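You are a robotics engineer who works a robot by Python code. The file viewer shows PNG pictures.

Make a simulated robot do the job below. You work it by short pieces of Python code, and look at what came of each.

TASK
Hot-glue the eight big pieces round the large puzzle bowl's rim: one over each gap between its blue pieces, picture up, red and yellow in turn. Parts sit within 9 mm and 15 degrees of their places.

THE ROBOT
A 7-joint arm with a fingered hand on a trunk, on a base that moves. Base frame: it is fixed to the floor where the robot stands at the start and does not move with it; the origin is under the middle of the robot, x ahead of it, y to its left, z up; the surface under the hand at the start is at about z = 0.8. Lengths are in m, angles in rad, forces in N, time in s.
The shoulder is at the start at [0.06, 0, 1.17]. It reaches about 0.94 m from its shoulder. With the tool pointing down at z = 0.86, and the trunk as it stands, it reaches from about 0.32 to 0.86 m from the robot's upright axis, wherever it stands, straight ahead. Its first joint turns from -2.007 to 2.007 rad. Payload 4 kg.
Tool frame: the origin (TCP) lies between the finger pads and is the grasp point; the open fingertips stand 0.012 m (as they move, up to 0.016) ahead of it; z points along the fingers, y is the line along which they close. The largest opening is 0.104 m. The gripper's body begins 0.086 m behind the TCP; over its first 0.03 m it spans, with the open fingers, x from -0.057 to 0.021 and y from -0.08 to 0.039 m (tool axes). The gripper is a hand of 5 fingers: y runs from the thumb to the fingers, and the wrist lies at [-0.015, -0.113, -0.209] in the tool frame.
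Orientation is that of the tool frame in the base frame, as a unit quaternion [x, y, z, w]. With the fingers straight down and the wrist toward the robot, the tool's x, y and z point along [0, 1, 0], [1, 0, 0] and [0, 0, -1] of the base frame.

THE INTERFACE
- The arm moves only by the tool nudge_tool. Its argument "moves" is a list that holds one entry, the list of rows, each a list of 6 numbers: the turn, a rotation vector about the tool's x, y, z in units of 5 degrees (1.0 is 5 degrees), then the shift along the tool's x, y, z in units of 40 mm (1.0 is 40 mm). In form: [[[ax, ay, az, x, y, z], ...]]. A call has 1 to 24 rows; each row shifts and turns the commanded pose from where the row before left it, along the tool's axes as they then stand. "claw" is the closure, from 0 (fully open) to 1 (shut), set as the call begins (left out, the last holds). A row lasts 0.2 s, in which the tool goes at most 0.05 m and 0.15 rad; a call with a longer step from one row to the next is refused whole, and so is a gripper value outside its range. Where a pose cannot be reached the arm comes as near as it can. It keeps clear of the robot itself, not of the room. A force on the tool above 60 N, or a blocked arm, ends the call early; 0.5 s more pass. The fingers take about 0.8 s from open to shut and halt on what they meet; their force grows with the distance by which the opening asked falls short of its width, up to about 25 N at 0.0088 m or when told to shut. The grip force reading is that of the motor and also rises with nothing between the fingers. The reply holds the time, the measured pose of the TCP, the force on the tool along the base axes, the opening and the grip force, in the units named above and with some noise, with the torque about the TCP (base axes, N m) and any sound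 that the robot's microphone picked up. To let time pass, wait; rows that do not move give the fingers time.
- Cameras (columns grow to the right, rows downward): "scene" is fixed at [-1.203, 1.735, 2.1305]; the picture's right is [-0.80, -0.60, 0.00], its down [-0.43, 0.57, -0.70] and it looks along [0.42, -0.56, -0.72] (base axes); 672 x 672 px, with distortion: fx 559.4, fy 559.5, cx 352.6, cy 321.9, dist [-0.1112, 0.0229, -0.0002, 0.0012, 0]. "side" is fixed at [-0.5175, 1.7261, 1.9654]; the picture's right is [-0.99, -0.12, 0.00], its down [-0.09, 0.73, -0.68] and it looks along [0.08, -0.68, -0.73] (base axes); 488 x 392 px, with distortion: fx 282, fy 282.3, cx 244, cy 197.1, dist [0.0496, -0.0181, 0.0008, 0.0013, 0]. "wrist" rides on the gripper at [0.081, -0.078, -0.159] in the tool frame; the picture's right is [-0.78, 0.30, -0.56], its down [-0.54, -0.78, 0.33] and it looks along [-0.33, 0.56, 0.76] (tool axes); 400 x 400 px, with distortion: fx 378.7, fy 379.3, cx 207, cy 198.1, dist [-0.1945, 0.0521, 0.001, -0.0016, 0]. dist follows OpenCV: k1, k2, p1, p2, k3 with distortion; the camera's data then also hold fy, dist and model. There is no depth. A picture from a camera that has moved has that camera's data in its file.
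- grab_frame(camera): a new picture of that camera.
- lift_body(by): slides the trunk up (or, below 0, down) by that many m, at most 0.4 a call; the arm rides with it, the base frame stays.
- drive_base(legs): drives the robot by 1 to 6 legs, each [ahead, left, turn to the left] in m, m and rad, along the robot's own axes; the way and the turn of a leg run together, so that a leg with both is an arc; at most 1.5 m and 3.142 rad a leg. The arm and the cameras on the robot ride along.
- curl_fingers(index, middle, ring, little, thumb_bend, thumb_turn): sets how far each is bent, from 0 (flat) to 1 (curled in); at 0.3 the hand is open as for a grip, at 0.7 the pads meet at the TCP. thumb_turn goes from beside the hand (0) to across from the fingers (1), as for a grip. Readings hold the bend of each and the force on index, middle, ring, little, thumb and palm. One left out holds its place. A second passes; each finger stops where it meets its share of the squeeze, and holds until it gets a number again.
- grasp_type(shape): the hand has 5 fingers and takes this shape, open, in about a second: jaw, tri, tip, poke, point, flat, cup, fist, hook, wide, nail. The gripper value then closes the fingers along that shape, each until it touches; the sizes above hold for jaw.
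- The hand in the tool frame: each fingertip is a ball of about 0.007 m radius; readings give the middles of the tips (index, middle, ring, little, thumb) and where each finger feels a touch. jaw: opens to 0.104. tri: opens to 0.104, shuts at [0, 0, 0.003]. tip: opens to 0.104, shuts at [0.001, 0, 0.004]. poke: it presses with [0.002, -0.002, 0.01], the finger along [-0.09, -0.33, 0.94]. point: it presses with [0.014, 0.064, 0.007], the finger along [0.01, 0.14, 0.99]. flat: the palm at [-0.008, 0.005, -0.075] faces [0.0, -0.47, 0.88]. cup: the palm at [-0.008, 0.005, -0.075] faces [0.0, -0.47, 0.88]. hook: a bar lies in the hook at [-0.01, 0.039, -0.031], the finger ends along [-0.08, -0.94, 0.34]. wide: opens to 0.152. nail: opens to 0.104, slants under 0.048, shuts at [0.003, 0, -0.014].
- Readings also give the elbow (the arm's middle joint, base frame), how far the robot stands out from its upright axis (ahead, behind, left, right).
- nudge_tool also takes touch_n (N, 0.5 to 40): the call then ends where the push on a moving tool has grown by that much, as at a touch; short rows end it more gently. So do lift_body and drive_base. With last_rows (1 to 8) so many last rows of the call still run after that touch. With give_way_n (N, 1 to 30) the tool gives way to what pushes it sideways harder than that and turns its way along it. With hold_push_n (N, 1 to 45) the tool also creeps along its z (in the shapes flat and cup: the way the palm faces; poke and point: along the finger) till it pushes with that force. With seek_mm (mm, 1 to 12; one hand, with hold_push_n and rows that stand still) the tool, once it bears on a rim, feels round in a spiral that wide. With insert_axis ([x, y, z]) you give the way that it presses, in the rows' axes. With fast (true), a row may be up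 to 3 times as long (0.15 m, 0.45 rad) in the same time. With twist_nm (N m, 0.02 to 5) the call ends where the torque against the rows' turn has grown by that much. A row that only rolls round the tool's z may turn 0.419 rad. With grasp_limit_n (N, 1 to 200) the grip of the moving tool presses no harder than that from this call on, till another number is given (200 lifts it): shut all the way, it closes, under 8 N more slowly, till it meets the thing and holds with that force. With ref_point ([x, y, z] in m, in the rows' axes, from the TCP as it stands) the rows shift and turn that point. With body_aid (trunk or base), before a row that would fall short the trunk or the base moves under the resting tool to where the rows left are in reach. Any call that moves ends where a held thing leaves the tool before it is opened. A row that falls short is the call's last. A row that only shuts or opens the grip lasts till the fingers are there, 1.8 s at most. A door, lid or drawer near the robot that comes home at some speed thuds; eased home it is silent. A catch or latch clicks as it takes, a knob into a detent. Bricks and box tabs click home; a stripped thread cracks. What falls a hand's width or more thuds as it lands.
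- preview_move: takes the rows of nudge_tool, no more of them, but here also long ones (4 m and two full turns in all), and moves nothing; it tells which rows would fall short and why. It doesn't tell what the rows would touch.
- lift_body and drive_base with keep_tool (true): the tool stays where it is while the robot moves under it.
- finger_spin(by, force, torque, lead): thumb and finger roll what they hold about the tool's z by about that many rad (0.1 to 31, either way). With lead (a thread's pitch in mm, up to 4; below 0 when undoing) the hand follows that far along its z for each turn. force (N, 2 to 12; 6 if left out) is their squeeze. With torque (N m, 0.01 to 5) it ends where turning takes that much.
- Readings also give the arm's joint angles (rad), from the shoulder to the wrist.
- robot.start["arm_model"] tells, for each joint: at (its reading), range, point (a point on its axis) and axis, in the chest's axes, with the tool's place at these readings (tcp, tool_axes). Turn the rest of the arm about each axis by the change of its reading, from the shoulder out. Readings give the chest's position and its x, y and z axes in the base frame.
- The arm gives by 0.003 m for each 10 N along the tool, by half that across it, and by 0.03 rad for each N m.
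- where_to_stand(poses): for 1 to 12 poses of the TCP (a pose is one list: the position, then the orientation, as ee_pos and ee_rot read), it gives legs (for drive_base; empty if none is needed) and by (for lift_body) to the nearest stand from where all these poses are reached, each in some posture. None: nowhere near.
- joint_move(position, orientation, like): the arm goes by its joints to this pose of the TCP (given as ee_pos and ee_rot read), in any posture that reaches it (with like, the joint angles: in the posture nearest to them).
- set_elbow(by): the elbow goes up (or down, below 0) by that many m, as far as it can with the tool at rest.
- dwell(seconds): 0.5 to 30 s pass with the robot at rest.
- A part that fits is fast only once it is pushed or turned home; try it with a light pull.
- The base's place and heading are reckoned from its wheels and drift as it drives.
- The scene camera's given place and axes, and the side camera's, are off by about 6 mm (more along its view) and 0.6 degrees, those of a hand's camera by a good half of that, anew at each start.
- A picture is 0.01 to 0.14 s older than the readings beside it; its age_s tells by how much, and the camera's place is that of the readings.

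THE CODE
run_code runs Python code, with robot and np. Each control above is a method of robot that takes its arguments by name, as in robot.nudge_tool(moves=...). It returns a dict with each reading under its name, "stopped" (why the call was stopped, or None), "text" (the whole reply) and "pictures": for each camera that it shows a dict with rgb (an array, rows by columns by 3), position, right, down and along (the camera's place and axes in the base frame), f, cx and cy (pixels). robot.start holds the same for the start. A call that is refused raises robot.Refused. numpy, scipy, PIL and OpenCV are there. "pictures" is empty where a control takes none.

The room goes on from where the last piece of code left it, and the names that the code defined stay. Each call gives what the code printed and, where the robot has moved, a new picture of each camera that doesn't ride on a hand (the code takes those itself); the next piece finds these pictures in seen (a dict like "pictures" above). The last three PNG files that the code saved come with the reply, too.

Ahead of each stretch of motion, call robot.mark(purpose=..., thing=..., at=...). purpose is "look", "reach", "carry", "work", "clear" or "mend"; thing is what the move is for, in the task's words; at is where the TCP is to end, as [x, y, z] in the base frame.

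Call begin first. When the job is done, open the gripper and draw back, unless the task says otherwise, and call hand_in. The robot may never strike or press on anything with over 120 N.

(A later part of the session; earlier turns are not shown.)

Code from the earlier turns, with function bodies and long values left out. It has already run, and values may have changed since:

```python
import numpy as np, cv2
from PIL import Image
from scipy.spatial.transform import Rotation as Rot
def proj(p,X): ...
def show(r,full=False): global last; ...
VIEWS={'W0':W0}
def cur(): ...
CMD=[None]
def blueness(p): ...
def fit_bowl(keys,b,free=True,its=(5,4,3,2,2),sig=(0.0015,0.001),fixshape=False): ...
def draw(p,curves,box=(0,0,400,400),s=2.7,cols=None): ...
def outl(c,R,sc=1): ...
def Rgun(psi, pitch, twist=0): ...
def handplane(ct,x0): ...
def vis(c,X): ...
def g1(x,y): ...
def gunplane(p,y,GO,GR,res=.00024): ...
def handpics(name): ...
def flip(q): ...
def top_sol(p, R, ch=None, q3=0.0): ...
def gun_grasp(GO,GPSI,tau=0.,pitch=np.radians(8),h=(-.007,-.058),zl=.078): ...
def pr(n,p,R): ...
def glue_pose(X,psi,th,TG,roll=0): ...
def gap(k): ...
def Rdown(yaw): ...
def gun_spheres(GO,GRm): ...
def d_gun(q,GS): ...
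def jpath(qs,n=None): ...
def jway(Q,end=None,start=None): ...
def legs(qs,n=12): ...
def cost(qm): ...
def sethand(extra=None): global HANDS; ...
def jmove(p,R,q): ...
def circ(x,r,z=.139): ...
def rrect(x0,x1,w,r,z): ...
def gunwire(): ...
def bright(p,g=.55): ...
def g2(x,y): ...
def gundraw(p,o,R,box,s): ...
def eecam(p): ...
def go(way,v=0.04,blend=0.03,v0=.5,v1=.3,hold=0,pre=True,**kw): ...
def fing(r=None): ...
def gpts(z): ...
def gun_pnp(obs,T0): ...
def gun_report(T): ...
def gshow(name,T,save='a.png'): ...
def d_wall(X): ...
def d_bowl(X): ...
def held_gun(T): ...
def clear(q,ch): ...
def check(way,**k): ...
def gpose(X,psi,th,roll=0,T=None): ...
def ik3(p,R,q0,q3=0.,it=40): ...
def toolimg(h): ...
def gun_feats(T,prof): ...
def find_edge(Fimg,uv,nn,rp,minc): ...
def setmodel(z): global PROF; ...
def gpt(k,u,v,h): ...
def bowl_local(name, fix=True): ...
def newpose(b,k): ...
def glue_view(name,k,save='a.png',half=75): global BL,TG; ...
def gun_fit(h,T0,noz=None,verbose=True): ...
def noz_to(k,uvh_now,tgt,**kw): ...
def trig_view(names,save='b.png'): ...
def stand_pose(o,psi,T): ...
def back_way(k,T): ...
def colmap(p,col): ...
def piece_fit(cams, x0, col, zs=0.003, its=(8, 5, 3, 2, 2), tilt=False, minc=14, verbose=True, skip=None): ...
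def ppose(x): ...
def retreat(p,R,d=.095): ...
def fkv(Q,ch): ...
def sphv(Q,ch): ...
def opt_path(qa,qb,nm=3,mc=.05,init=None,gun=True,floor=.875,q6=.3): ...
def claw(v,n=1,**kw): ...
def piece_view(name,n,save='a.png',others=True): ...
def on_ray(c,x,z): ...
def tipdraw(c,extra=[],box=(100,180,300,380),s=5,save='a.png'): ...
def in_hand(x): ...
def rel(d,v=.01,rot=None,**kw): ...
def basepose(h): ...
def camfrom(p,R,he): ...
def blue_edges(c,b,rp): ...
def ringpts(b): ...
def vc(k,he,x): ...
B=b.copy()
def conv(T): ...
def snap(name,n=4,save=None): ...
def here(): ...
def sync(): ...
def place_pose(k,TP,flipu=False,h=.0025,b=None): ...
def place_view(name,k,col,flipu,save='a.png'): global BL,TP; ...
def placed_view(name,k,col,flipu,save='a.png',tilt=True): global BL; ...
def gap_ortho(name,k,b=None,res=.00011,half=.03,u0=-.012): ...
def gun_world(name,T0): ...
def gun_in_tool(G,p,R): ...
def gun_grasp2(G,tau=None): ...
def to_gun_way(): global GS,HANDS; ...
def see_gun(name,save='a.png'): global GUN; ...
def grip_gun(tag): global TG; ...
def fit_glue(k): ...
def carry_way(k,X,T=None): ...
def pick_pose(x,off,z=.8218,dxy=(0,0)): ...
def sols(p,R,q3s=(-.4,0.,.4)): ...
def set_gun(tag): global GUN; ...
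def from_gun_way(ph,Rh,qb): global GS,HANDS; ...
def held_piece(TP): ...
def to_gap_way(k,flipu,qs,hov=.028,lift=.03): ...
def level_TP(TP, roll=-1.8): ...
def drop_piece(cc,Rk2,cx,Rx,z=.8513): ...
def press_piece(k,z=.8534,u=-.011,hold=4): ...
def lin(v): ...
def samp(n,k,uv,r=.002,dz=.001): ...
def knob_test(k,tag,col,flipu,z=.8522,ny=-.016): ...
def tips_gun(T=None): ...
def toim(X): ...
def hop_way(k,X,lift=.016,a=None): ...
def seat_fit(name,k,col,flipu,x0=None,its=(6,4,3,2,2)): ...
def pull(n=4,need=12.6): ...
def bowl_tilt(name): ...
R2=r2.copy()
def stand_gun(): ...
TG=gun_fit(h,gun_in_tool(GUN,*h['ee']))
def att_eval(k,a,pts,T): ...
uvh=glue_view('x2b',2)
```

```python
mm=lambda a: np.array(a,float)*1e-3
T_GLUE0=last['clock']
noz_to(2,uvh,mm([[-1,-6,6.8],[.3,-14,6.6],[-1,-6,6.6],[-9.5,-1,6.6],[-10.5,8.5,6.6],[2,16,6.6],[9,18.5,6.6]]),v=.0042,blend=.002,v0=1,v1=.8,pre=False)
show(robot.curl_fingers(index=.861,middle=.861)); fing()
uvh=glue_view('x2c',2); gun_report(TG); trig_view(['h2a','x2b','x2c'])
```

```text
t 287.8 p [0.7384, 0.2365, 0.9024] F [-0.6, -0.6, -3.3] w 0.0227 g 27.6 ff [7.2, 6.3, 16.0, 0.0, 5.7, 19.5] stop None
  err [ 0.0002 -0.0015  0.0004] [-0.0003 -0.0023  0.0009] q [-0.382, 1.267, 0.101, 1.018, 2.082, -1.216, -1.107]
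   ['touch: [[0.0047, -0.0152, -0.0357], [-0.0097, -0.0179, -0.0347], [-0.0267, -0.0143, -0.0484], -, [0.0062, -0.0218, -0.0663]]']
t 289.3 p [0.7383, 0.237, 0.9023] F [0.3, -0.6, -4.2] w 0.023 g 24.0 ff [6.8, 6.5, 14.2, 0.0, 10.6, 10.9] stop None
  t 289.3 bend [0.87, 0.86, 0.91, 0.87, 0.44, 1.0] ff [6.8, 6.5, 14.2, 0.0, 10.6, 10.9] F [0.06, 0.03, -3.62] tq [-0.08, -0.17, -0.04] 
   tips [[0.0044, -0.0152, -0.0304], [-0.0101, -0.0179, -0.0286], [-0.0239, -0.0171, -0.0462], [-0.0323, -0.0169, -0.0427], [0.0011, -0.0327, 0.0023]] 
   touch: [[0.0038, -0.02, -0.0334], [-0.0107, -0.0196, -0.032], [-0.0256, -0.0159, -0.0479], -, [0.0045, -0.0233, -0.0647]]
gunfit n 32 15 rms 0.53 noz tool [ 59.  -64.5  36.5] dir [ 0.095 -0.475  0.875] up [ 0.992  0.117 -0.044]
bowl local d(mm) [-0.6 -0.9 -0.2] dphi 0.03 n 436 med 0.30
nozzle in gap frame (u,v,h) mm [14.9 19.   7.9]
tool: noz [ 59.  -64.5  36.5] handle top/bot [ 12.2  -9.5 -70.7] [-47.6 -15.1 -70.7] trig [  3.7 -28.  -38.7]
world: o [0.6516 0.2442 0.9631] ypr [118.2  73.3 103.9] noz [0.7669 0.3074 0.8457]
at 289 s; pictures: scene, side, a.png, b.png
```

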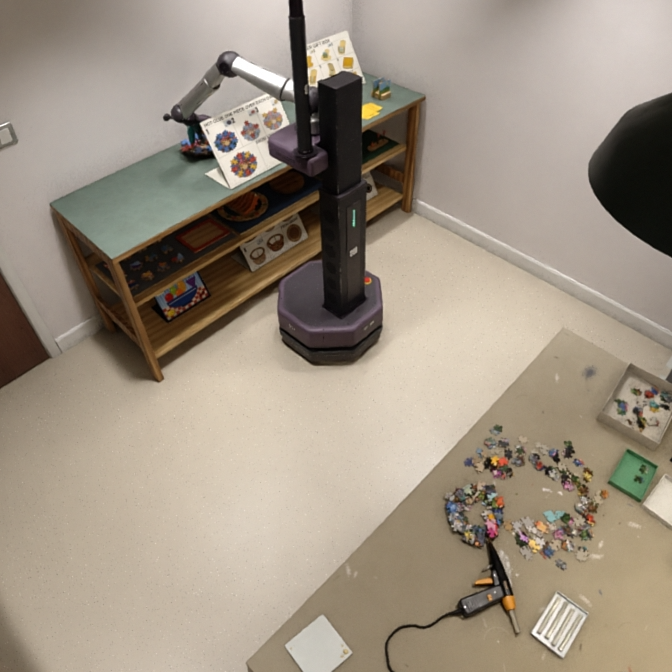

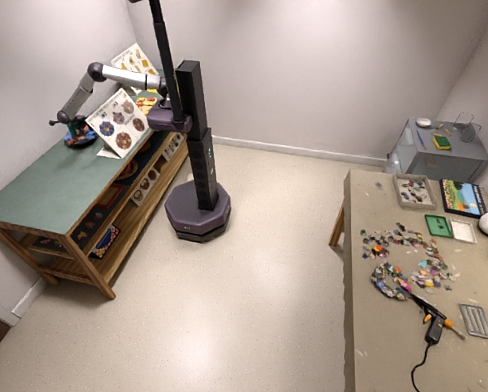

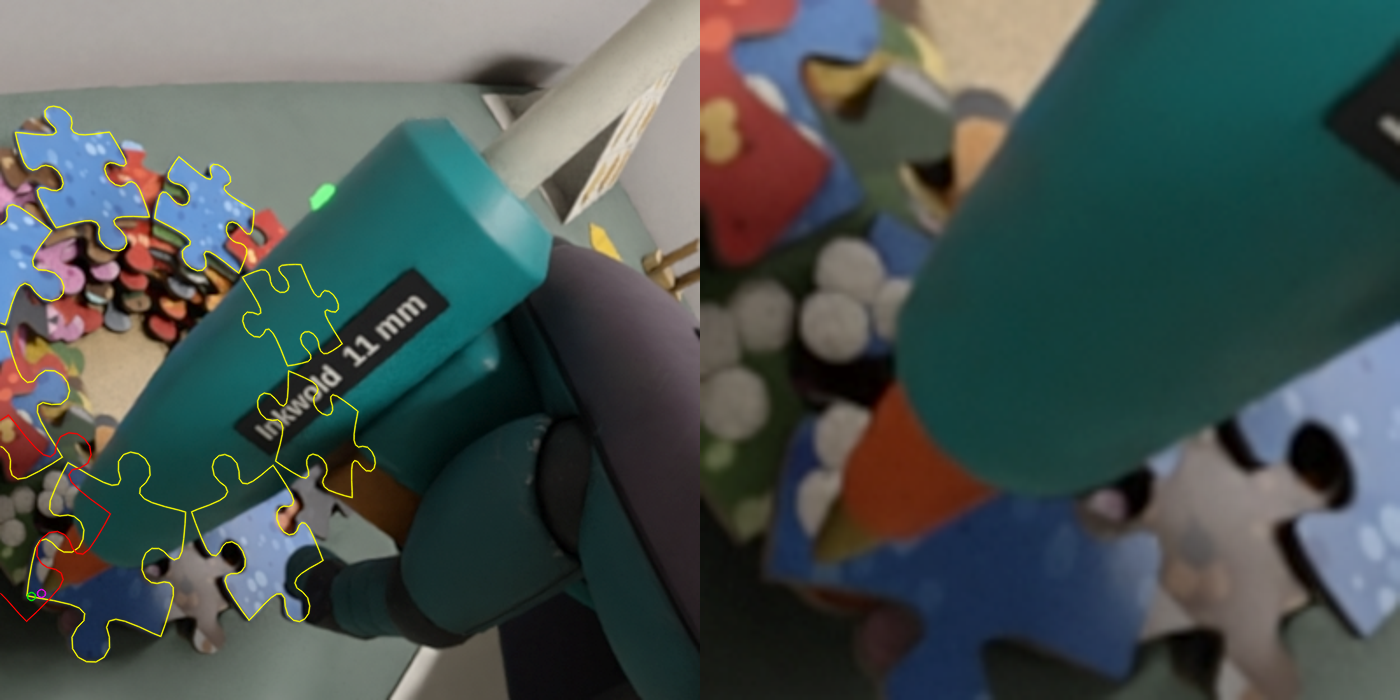

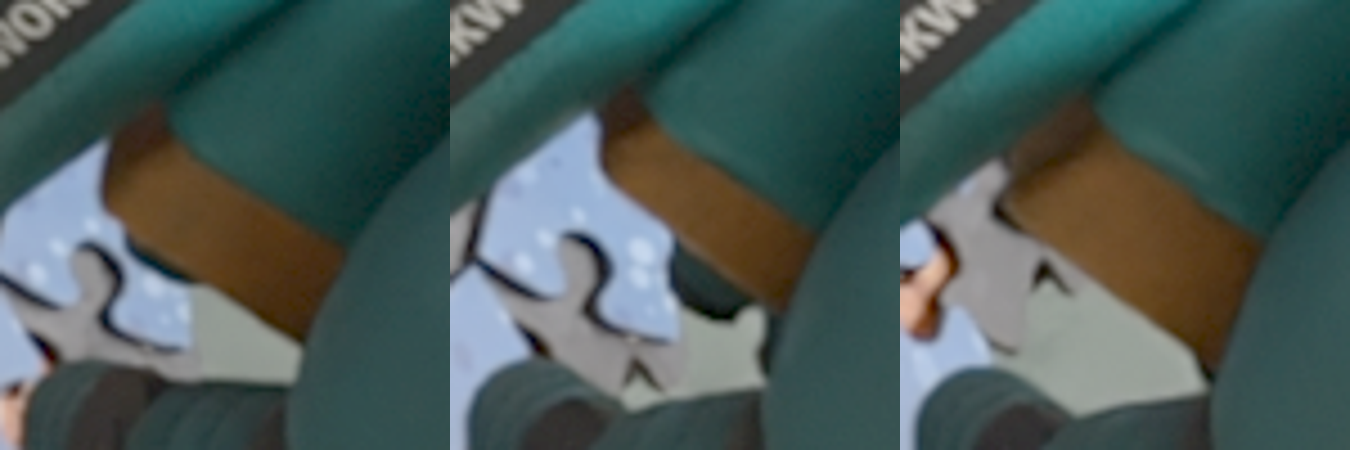

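```python
robot.mark(purpose='carry',thing='red piece onto the hot glue',at=(CMD[0][0]+newpose(B,2)[1]@(mm([-.8,-12.3,3.1])-uvh)).round(3).tolist())
noz_to(2,uvh,mm([[3,-20,9],[-3.3,-44.5,8],[-3.3,-44.5,3.2]]),v=.016,blend=.003,v0=.7,v1=.25,pre=False)
uvh=glue_view('x2d',2); print(last['clock']-T_GLUE0)
try: r=seat_fit('x2d',2,'r',True,R2)
except Exception as e: print(e)
```

```text
t 291.0 p [0.8038, 0.23, 0.898] F [0.1, -0.5, -3.7] w 0.024 g 27.2 ff [7.1, 7.9, 15.6, 0.1, 12.3, 11.7] stop None
  err [0.0001 0.0004 0.0007] [-0.0011  0.0016  0.0005] q [-0.349, 1.478, 0.136, 0.574, 2.091, -1.319, -1.335]
   ['touch: [[0.0054, -0.0195, -0.0345], [-0.0089, -0.0207, -0.0319], [-0.0265, -0.0157, -0.0483], -, [0.0048, -0.0242, -0.0652]]']
gunfit n 32 15 rms 0.54 noz tool [ 59.8 -65.7  35.7] dir [ 0.102 -0.49   0.866] up [ 0.992  0.12  -0.049]
bowl local d(mm) [ 0.3 -0.1  0.1] dphi 0.05 n 278 med 0.33
nozzle in gap frame (u,v,h) mm [ -2.4 -44.6   3.1]
6.800000000000011
piece r [0.8183 0.2994 0.8403] ypr [-83.9  -0.    0. ] n [66] med 0.47
seat (u,v) mm [ -2.6 -29.3] yaw -2.6
at 291 s; pictures: scene, side, a.png, b.png
```

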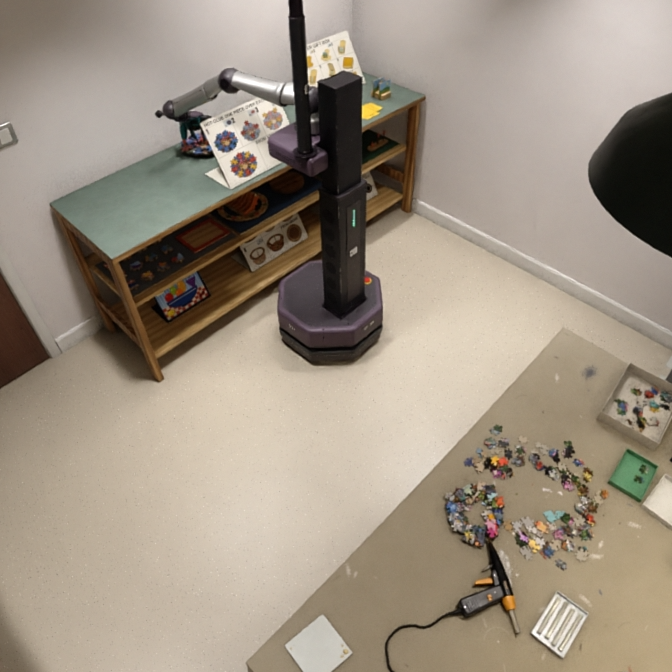

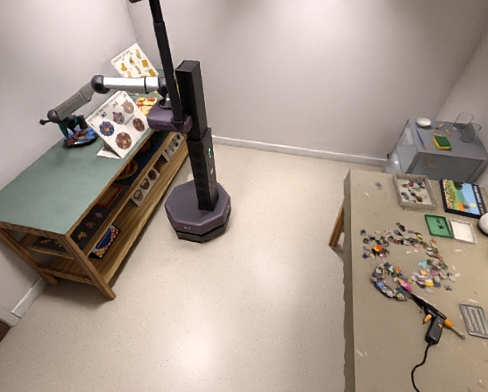

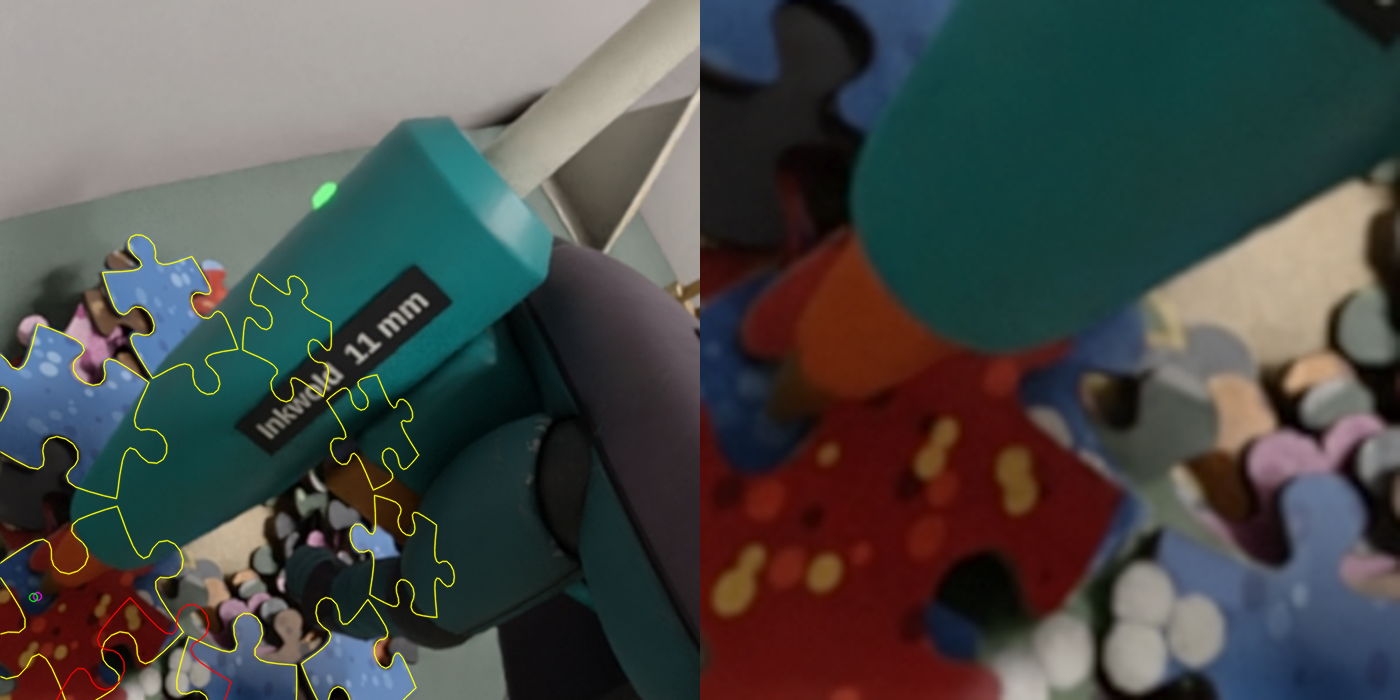

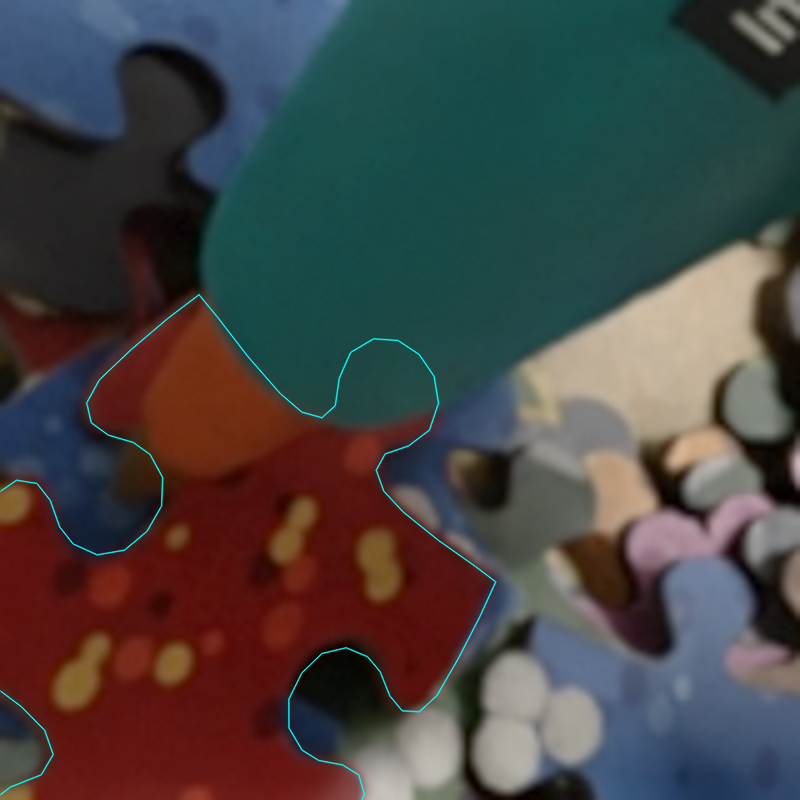

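```python
noz_to(2,uvh,mm([[-.5,-12.3,3.0]]),v=.004,blend=.002,v0=.8,v1=.6,pre=False)
uvh=glue_view('x2e',2); print(last['clock']-T_GLUE0)
try: r=seat_fit('x2e',2,'r',True,[-.001,-.001,-.03])
except Exception as e: print(e)
```

```text
t 293.1 p [0.7721, 0.2262, 0.8969] F [-0.1, -0.5, -2.6] w 0.0241 g 27.8 ff [7.1, 7.8, 15.6, 0.0, 12.2, 12.7] stop None
  err [ 0.0006 -0.0003 -0.0003] [0.0012 0.     0.0006] q [-0.344, 1.358, 0.129, 0.834, 2.065, -1.251, -1.203]
   ['touch: [[0.0041, -0.0191, -0.0336], [-0.01, -0.0214, -0.0322], [-0.0256, -0.016, -0.0479], -, [0.0053, -0.0236, -0.066]]']
gunfit n 32 15 rms 0.51 noz tool [ 60.5 -66.2  34.7] dir [ 0.108 -0.496  0.862] up [ 0.991  0.123 -0.053]
bowl local d(mm) [-0.  -0.3 -0.3] dphi 0.55 n 444 med 0.35
nozzle in gap frame (u,v,h) mm [  0.2 -14.6   4.4]
8.900000000000034
piece r [0.7885 0.2941 0.8399] ypr [-78.3  -0.    0. ] n [19] med 0.32
seat (u,v) mm [-3.2 -0.1] yaw 2.4
at 293 s; pictures: scene, side, a.png, b.png
```

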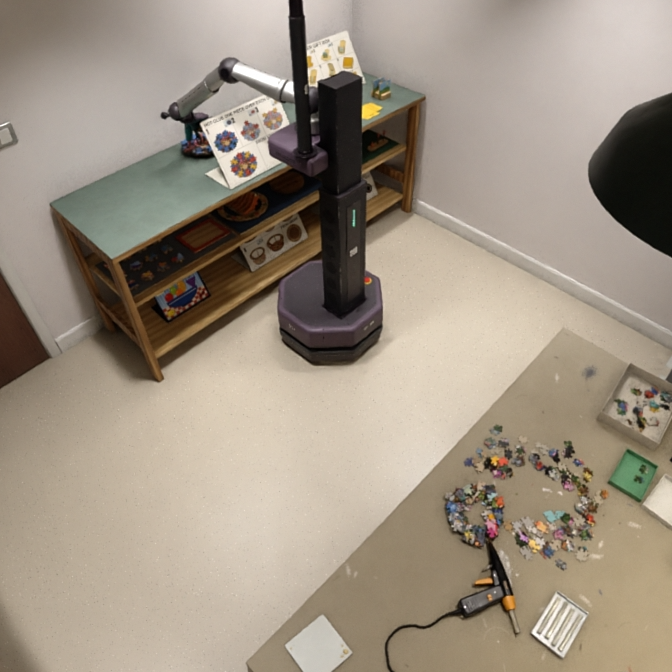

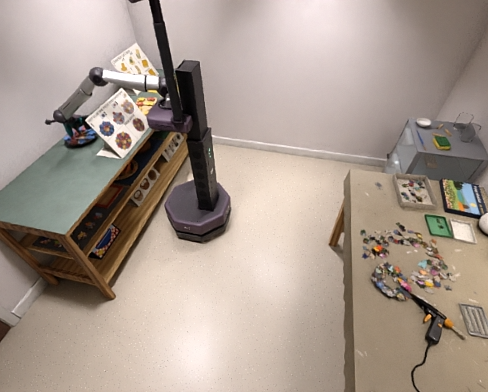

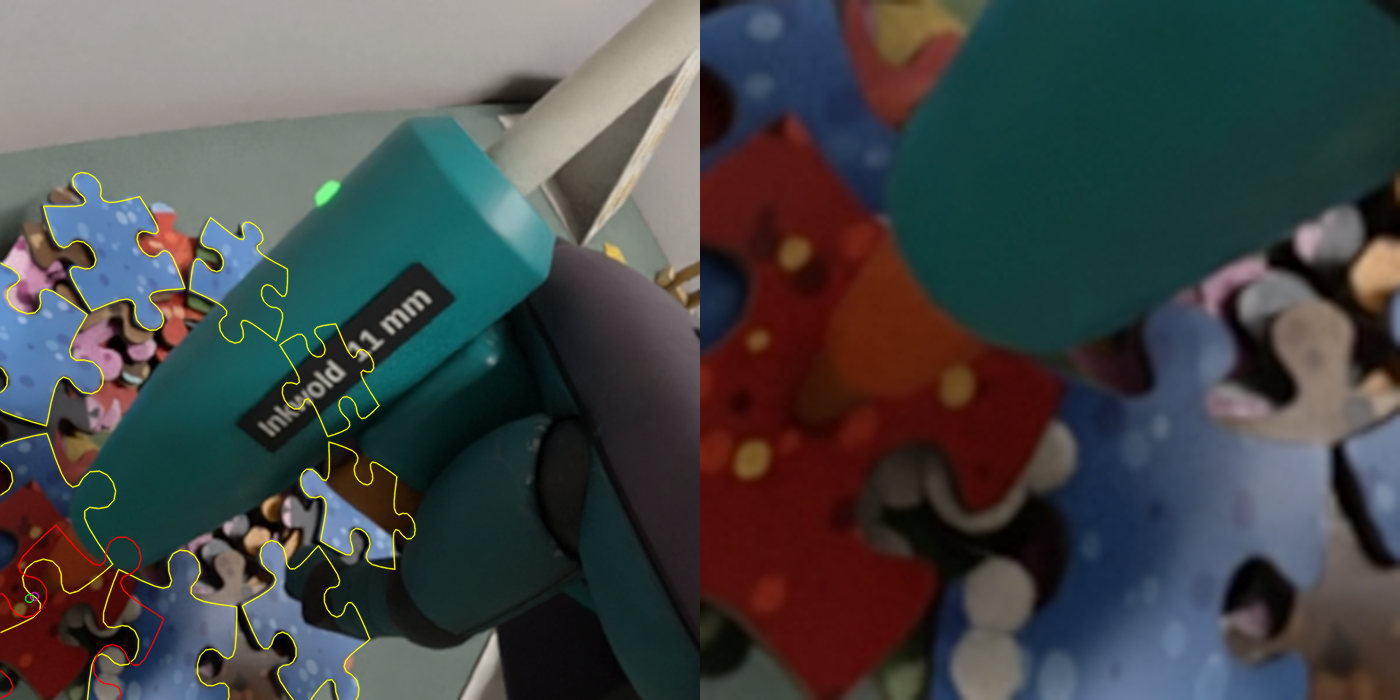

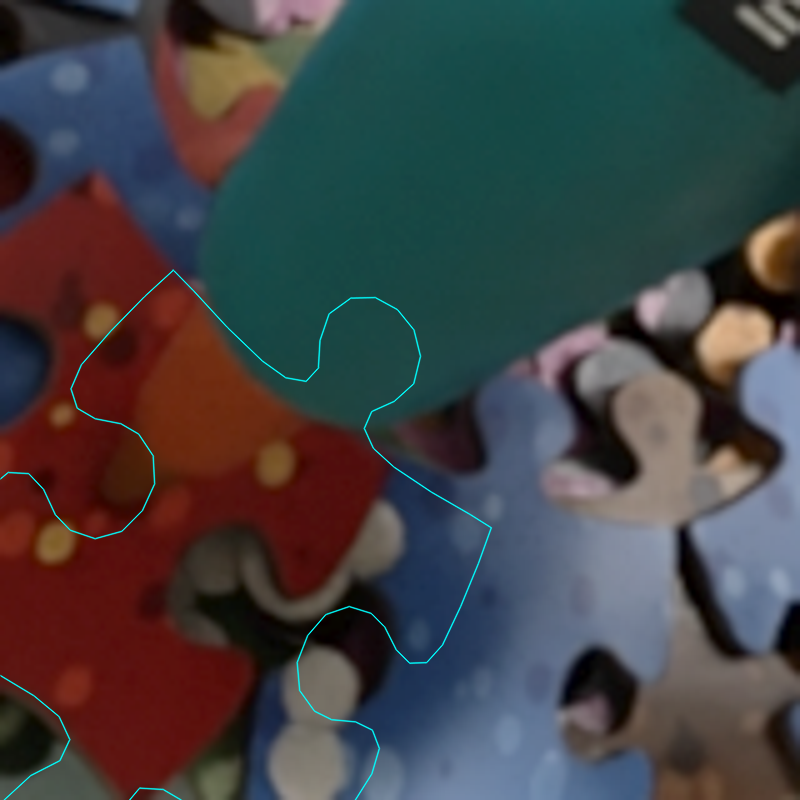

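```python
r=seat_fit('x2e',2,'r',True,[-.002,-.016,-.03],its=(10,7,5,3,2,2))
c=eecam(VIEWS['x2e']); cc,Rk=newpose(BL,2); Rk2=Rk@np.diag([-1,-1,1.])
x=piece_fit([c],np.r_[cc+Rk@[r[0],r[1],.0023],Rot.from_matrix(Rk2).as_euler('ZYX')+[r[2],0,0]],'r',zs=.002,tilt=True,its=(4,3,2,2),minc=8); cx,Rx=ppose(x)
print((Rk.T@(cx-cc)*1e3).round(1),np.degrees(Rot.from_matrix(Rk2.T@Rx).as_euler('ZYX')).round(1))
print(last['text'])
Image.fromarray(np.hstack([gap_ortho(n,2,half=.045,res=.000166,u0=0) for n in ['x2c','x2d','x2e']])).save('c.png')
```

```text
piece r [0.803  0.2965 0.8399] ypr [-83.7   0.    0. ] n [58] med 0.62
seat (u,v) mm [ -3.1 -14.8] yaw -3.0
piece r [0.8026 0.2964 0.8397] ypr [-82.7  -0.6   3.2] n [59] med 0.39
[ -3.1 -14.4   2.1] [-1.9 -0.6  3.2]
clock: 293.1
ee_pos: [0.7721, 0.2262, 0.8969]
ee_rot: [0.974, 0.187, -0.048, 0.114]
contact_force: [-0.1, -0.5, -2.6]
ft_torque: [0.03, -0.2, 0.01]
grip_width: 0.0241
grasp_force: 27.8
shape: fingers
bend: [0.87, 0.86, 0.91, 0.87, 0.44, 1.0]
finger forces: [7.1, 7.8, 15.6, 0.0, 12.2, 12.7]
fingertips: [[0.0037, -0.0146, -0.0322], [-0.0087, -0.0184, -0.028], [-0.0242, -0.0178, -0.0459], [-0.0346, -0.0169, -0.0426], [0.0011, -0.0327, 0.0023]]
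touch: [[0.0041, -0.0191, -0.0336], [-0.01, -0.0214, -0.0322], [-0.0256, -0.016, -0.0479], -, [0.0053, -0.0236, -0.066]]
joint angles: [-0.344, 1.358, 0.129, 0.834, 2.065, -1.251, -1.203]
elbow: [0.4537, 0.2752, 1.284]
joints allow a turn about the tool's z of: [0.349, -1.571]
trunk travel left (down, up): [-0.789, 0.201]
robot x, y, heading: [0.0622, 0.2033, -0.111]
stands out: [0.744, 0.276, 0.309, 0.276]
chest position: [0.065, 0.2042, 1.2092]
chest axes: [[0.9938, -0.1115, -0.0025], [0.1114, 0.9938, -0.0014], [0.0026, 0.0012, 1.0]]
bowl local d(mm) [-0.6 -0.9 -0.2] dphi 0.03 n 436 med 0.30
bowl local d(mm) [ 0.3 -0.1  0.1] dphi 0.05 n 278 med 0.33
bowl local d(mm) [-0.  -0.3 -0.3] dphi 0.55 n 444 med 0.35
at 293 s; pictures: b.png, c.png
```

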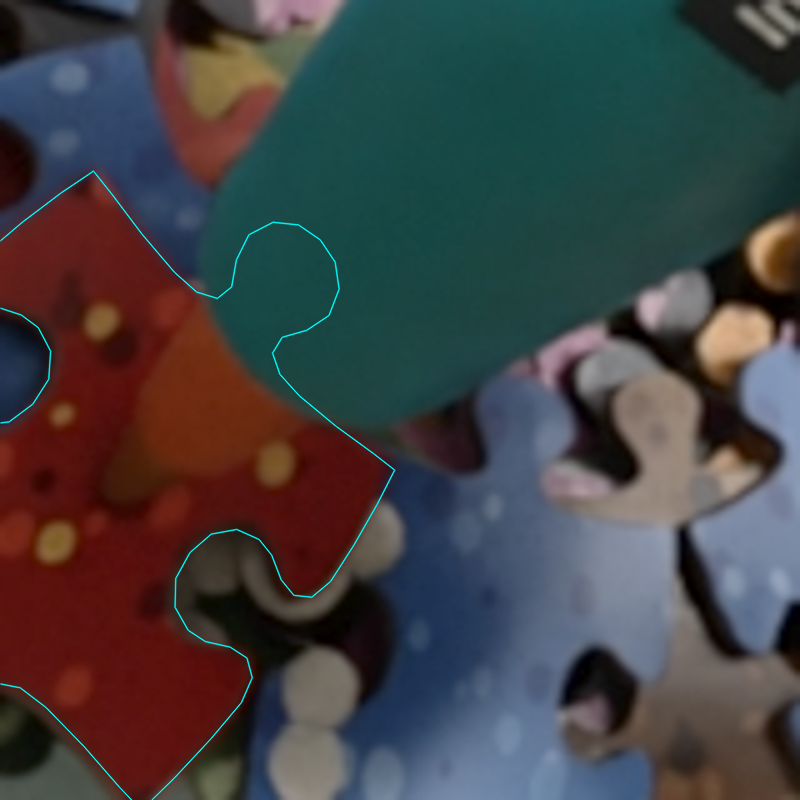

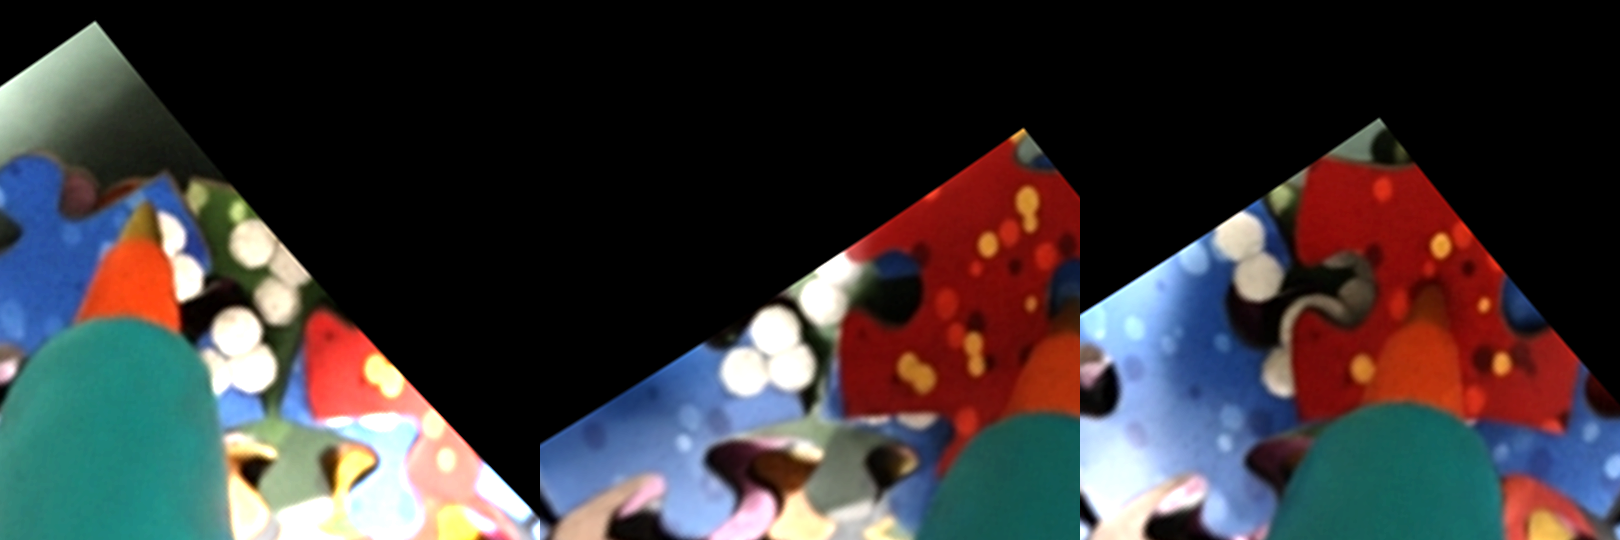

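```python
robot.mark(purpose='mend',thing='red piece stuck short of its place',at=(CMD[0][0]+newpose(B,2)[1]@(mm([27,-16.3,.8])-uvh)).round(3).tolist())
noz_to(2,uvh,mm([[1,-14.6,7.5],[27,-16.3,7.5],[27,-16.3,.6]]),v=.011,blend=.002,v0=.8,v1=.6,pre=False,hold=1)
uvh=glue_view('x2f',2); print(last['clock']-T_GLUE0); fing()
r=seat_fit('x2f',2,'r',True,[-.003,-.0148,-.05],its=(8,6,4,3,2,2))
try: print(bowl_tilt('x2f'))
except Exception as e: print(e)
```

```text
t 294.5 p [0.7696, 0.2543, 0.8947] F [0.1, -0.6, -3.5] w 0.0241 g 27.7 ff [7.1, 7.7, 15.7, 0.0, 12.1, 12.9] stop None
  err [0.0005 0.001  0.0013] [0.0012 0.     0.0006] q [-0.396, 1.381, 0.112, 0.789, 2.107, -1.285, -1.204]
   ['touch: [[0.0039, -0.0193, -0.0343], [-0.0089, -0.0207, -0.0316], [-0.0256, -0.0166, -0.0478], -, [0.0043, -0.0242, -0.0651]]']
gunfit n 32 15 rms 0.54 noz tool [ 60.5 -66.6  34.6] dir [ 0.108 -0.498  0.861] up [ 0.991  0.127 -0.051]
bowl local d(mm) [-0.1  0.5 -0.3] dphi 0.32 n 487 med 0.31
nozzle in gap frame (u,v,h) mm [ 27.2 -15.9   0.9]
10.300000000000011
  t 294.5 bend [0.87, 0.86, 0.91, 0.87, 0.44, 1.0] ff [7.1, 7.7, 15.7, 0.0, 12.1, 12.9] F [0.1, -0.6, -3.5] tq [-0.04, -0.16, 0.02] 
   tips [[0.0037, -0.0146, -0.0322], [-0.0087, -0.0184, -0.028], [-0.0242, -0.0178, -0.0459], [-0.0346, -0.0169, -0.0426], [0.0011, -0.0327, 0.0023]] 
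   touch: [[0.0039, -0.0193, -0.0343], [-0.0089, -0.0207, -0.0316], [-0.0256, -0.0166, -0.0478], -, [0.0043, -0.0242, -0.0651]]
piece r [0.8009 0.2993 0.8399] ypr [-89.3  -0.    0. ] n [44] med 0.61
seat (u,v) mm [ -0.7 -12.8] yaw -8.3
x2f centre [0.8013 0.2145 0.8376] tilt deg [-0.   -0.12] phi -13.44 487
None
at 294 s; pictures: scene, side, a.png, b.png
```

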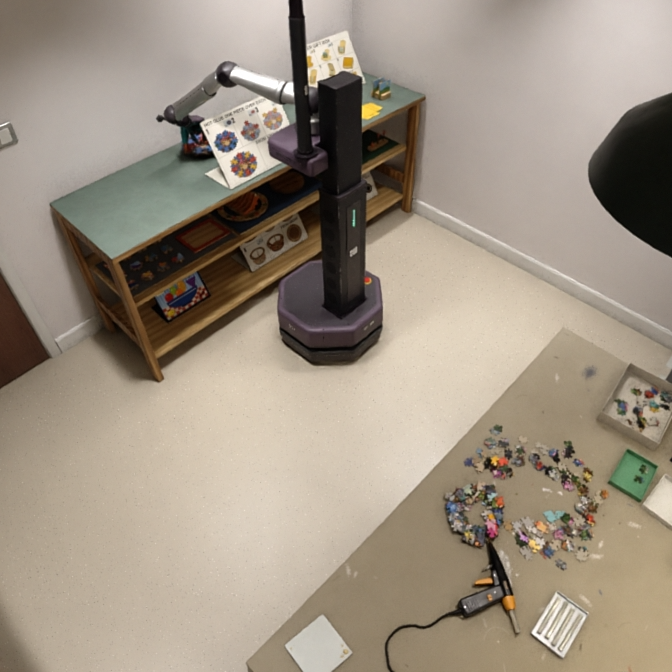

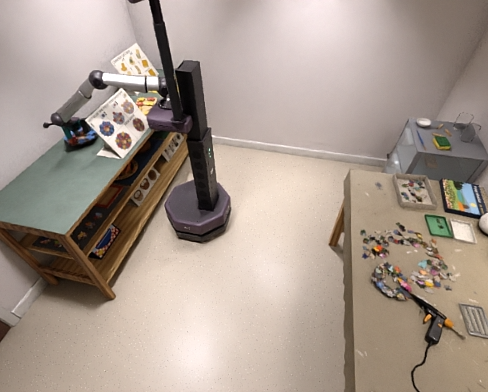

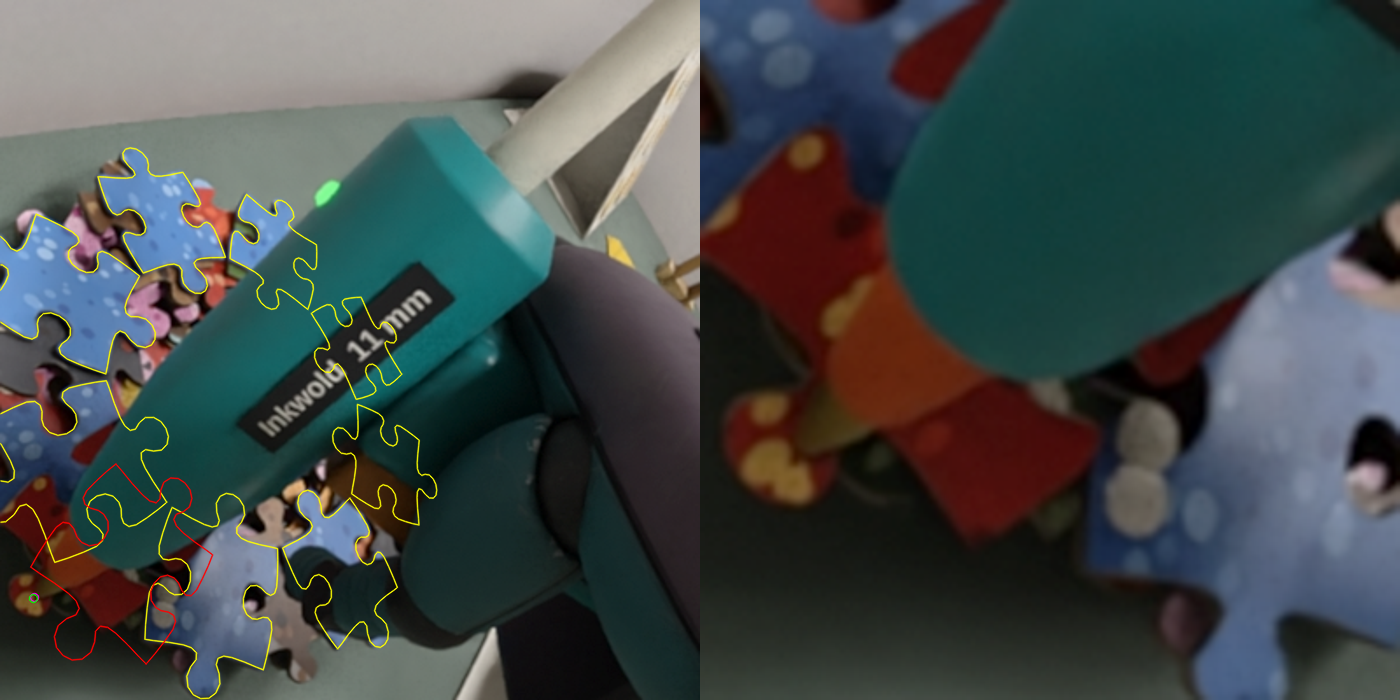

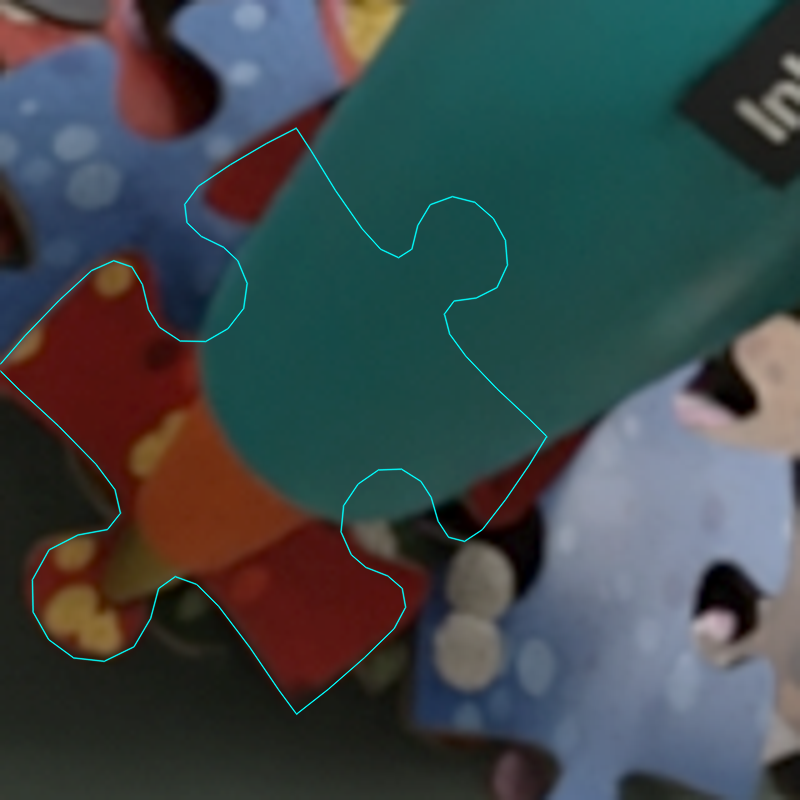

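```python
c=eecam(VIEWS['x2f']); cc,Rk=newpose(BL,2); Rk2=Rk@np.diag([-1,-1,1.])
best=None
for pit,rol in [(0,0),(-8,5),(-12,8),(-8,0),(8,0)]:
    x=piece_fit([c],np.r_[cc+Rk@[-.002,-.014,.004],Rot.from_matrix(Rk2).as_euler('ZYX')+np.radians([-4,pit,rol])],'r',zs=.004,tilt=True,its=(8,6,4,3,2,2),minc=8); cx,Rx=ppose(x)
    print((Rk.T@(cx-cc)*1e3).round(1),np.degrees(Rot.from_matrix(Rk2.T@Rx).as_euler('ZYX')).round(1))
    if pit==-12: best=(cx,Rx)
u=proj(c,best[0]); x0=int(np.clip(u[0]-80,0,240));y0=int(np.clip(u[1]-80,0,240))
Image.fromarray(draw(bright(c,.6),[outl(*best,B[6])],(x0,y0,x0+160,y0+160),5,[(0,255,255)])).save('b.png')
Image.fromarray(np.hstack([draw(bright(eecam(VIEWS[n]),.6),[],(0,300,100,400),7) for n in ['x2d','x2e']])).save('c.png')
```

```text
piece r [0.8006 0.2994 0.844 ] ypr [-87.9 -23.    0.4] n [67] med 0.29
[ -0.5 -12.6   6.3] [ -6.9 -23.    0.4]
piece r [0.8007 0.3002 0.8457] ypr [-87.9 -24.    3.6] n [65] med 0.30
[  0.2 -12.8   8. ] [ -6.9 -24.    3.6]
piece r [0.8008 0.3007 0.8469] ypr [-88.  -24.5   5.2] n [67] med 0.32
[  0.7 -12.9   9.3] [ -7.  -24.5   5.2]
piece r [0.8006 0.2994 0.844 ] ypr [-87.9 -23.    0.4] n [67] med 0.29
[ -0.5 -12.6   6.3] [ -6.9 -23.    0.4]
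piece r [0.8006 0.2994 0.844 ] ypr [-87.9 -23.    0.4] n [67] med 0.29
[ -0.5 -12.6   6.3] [ -6.9 -23.    0.4]
at 294 s; pictures: b.png, c.png
```

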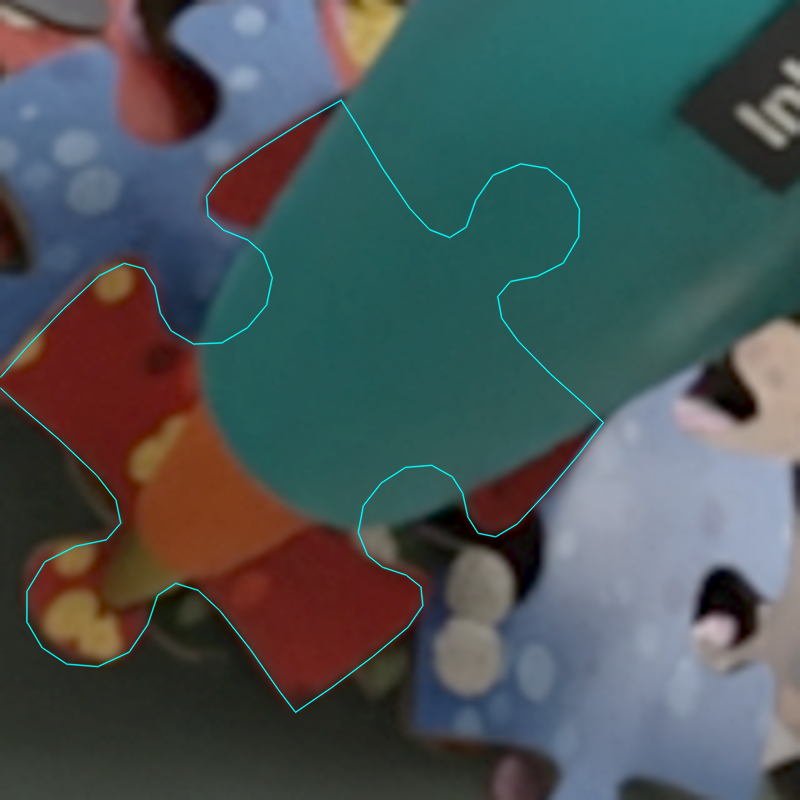

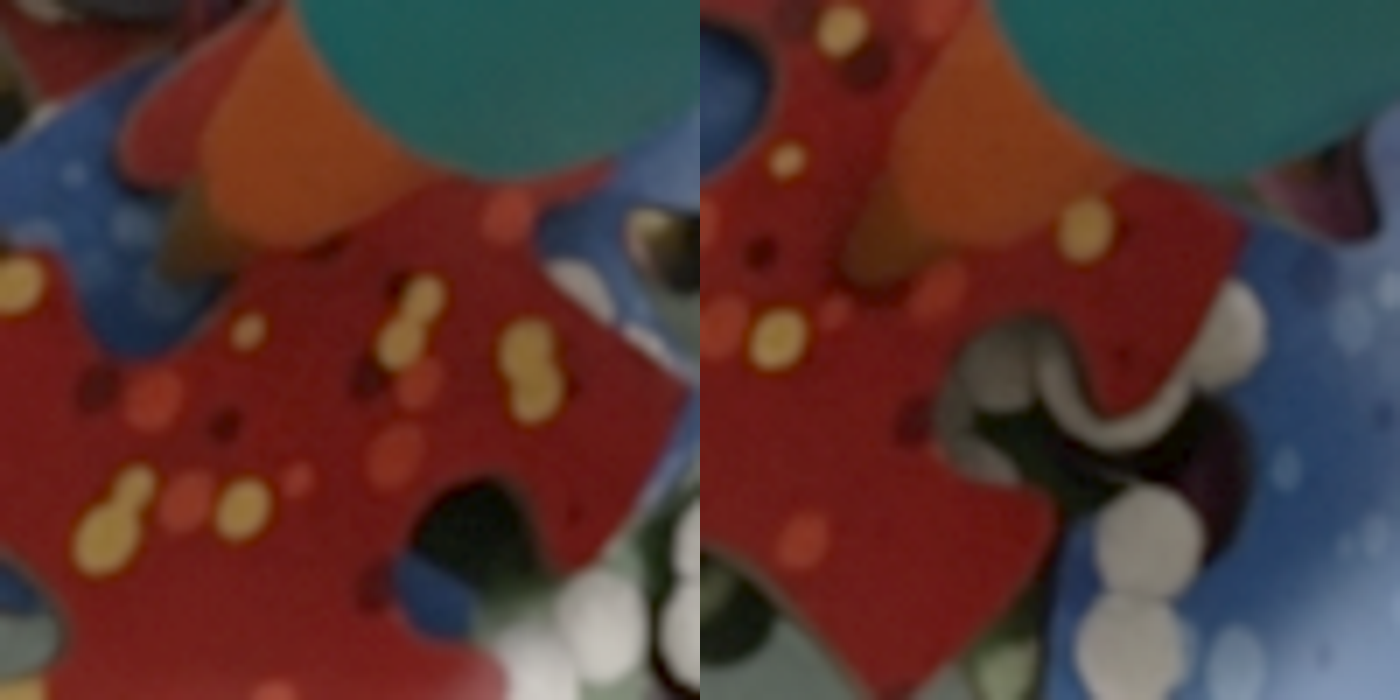

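```python
noz_to(2,uvh,mm([[26.5,-16,7.5],[-2.6,-28.5,7.5],[-2.6,-28.5,5.6]]),v=.012,blend=.002,v0=.5,v1=.4,pre=False)
uvh=glue_view('x2g',2); print(last['clock']-T_GLUE0)
r=seat_fit('x2g',2,'r',True,[-.002,-.013,-.1],its=(8,6,4,3,2,2))
Image.fromarray(np.hstack([draw(bright(eecam(VIEWS[n]),.6),[],(0,300,100,400),7) for n in ['x2e','x2g']])).save('c.png')
```

```text
t 296.0 p [0.7857, 0.226, 0.8972] F [0.1, -0.8, -4.5] w 0.0241 g 27.8 ff [7.2, 7.8, 15.5, 0.0, 12.0, 12.9] stop None
  err [-0.0003  0.0002 -0.0009] [-0.0011  0.0016  0.0005] q [-0.349, 1.4, 0.113, 0.735, 2.094, -1.272, -1.264]
   ['touch: [[0.0041, -0.0189, -0.0345], [-0.0089, -0.0211, -0.032], [-0.0259, -0.016, -0.0484], -, [0.0054, -0.0239, -0.0646]]']
gunfit n 32 15 rms 0.48 noz tool [ 60.1 -65.8  35. ] dir [ 0.105 -0.493  0.864] up [ 0.991  0.12  -0.052]
bowl local d(mm) [-1.2 -0.5 -0.2] dphi 0.33 n 381 med 0.34
nozzle in gap frame (u,v,h) mm [ -3.2 -28.3   4.4]
11.800000000000011
piece r [0.8015 0.2967 0.84  ] ypr [-84.  -0.   0.] n [59] med 0.55
seat (u,v) mm [ -2.5 -14.2] yaw -3.0
at 296 s; pictures: scene, side, a.png, b.png, c.png
```

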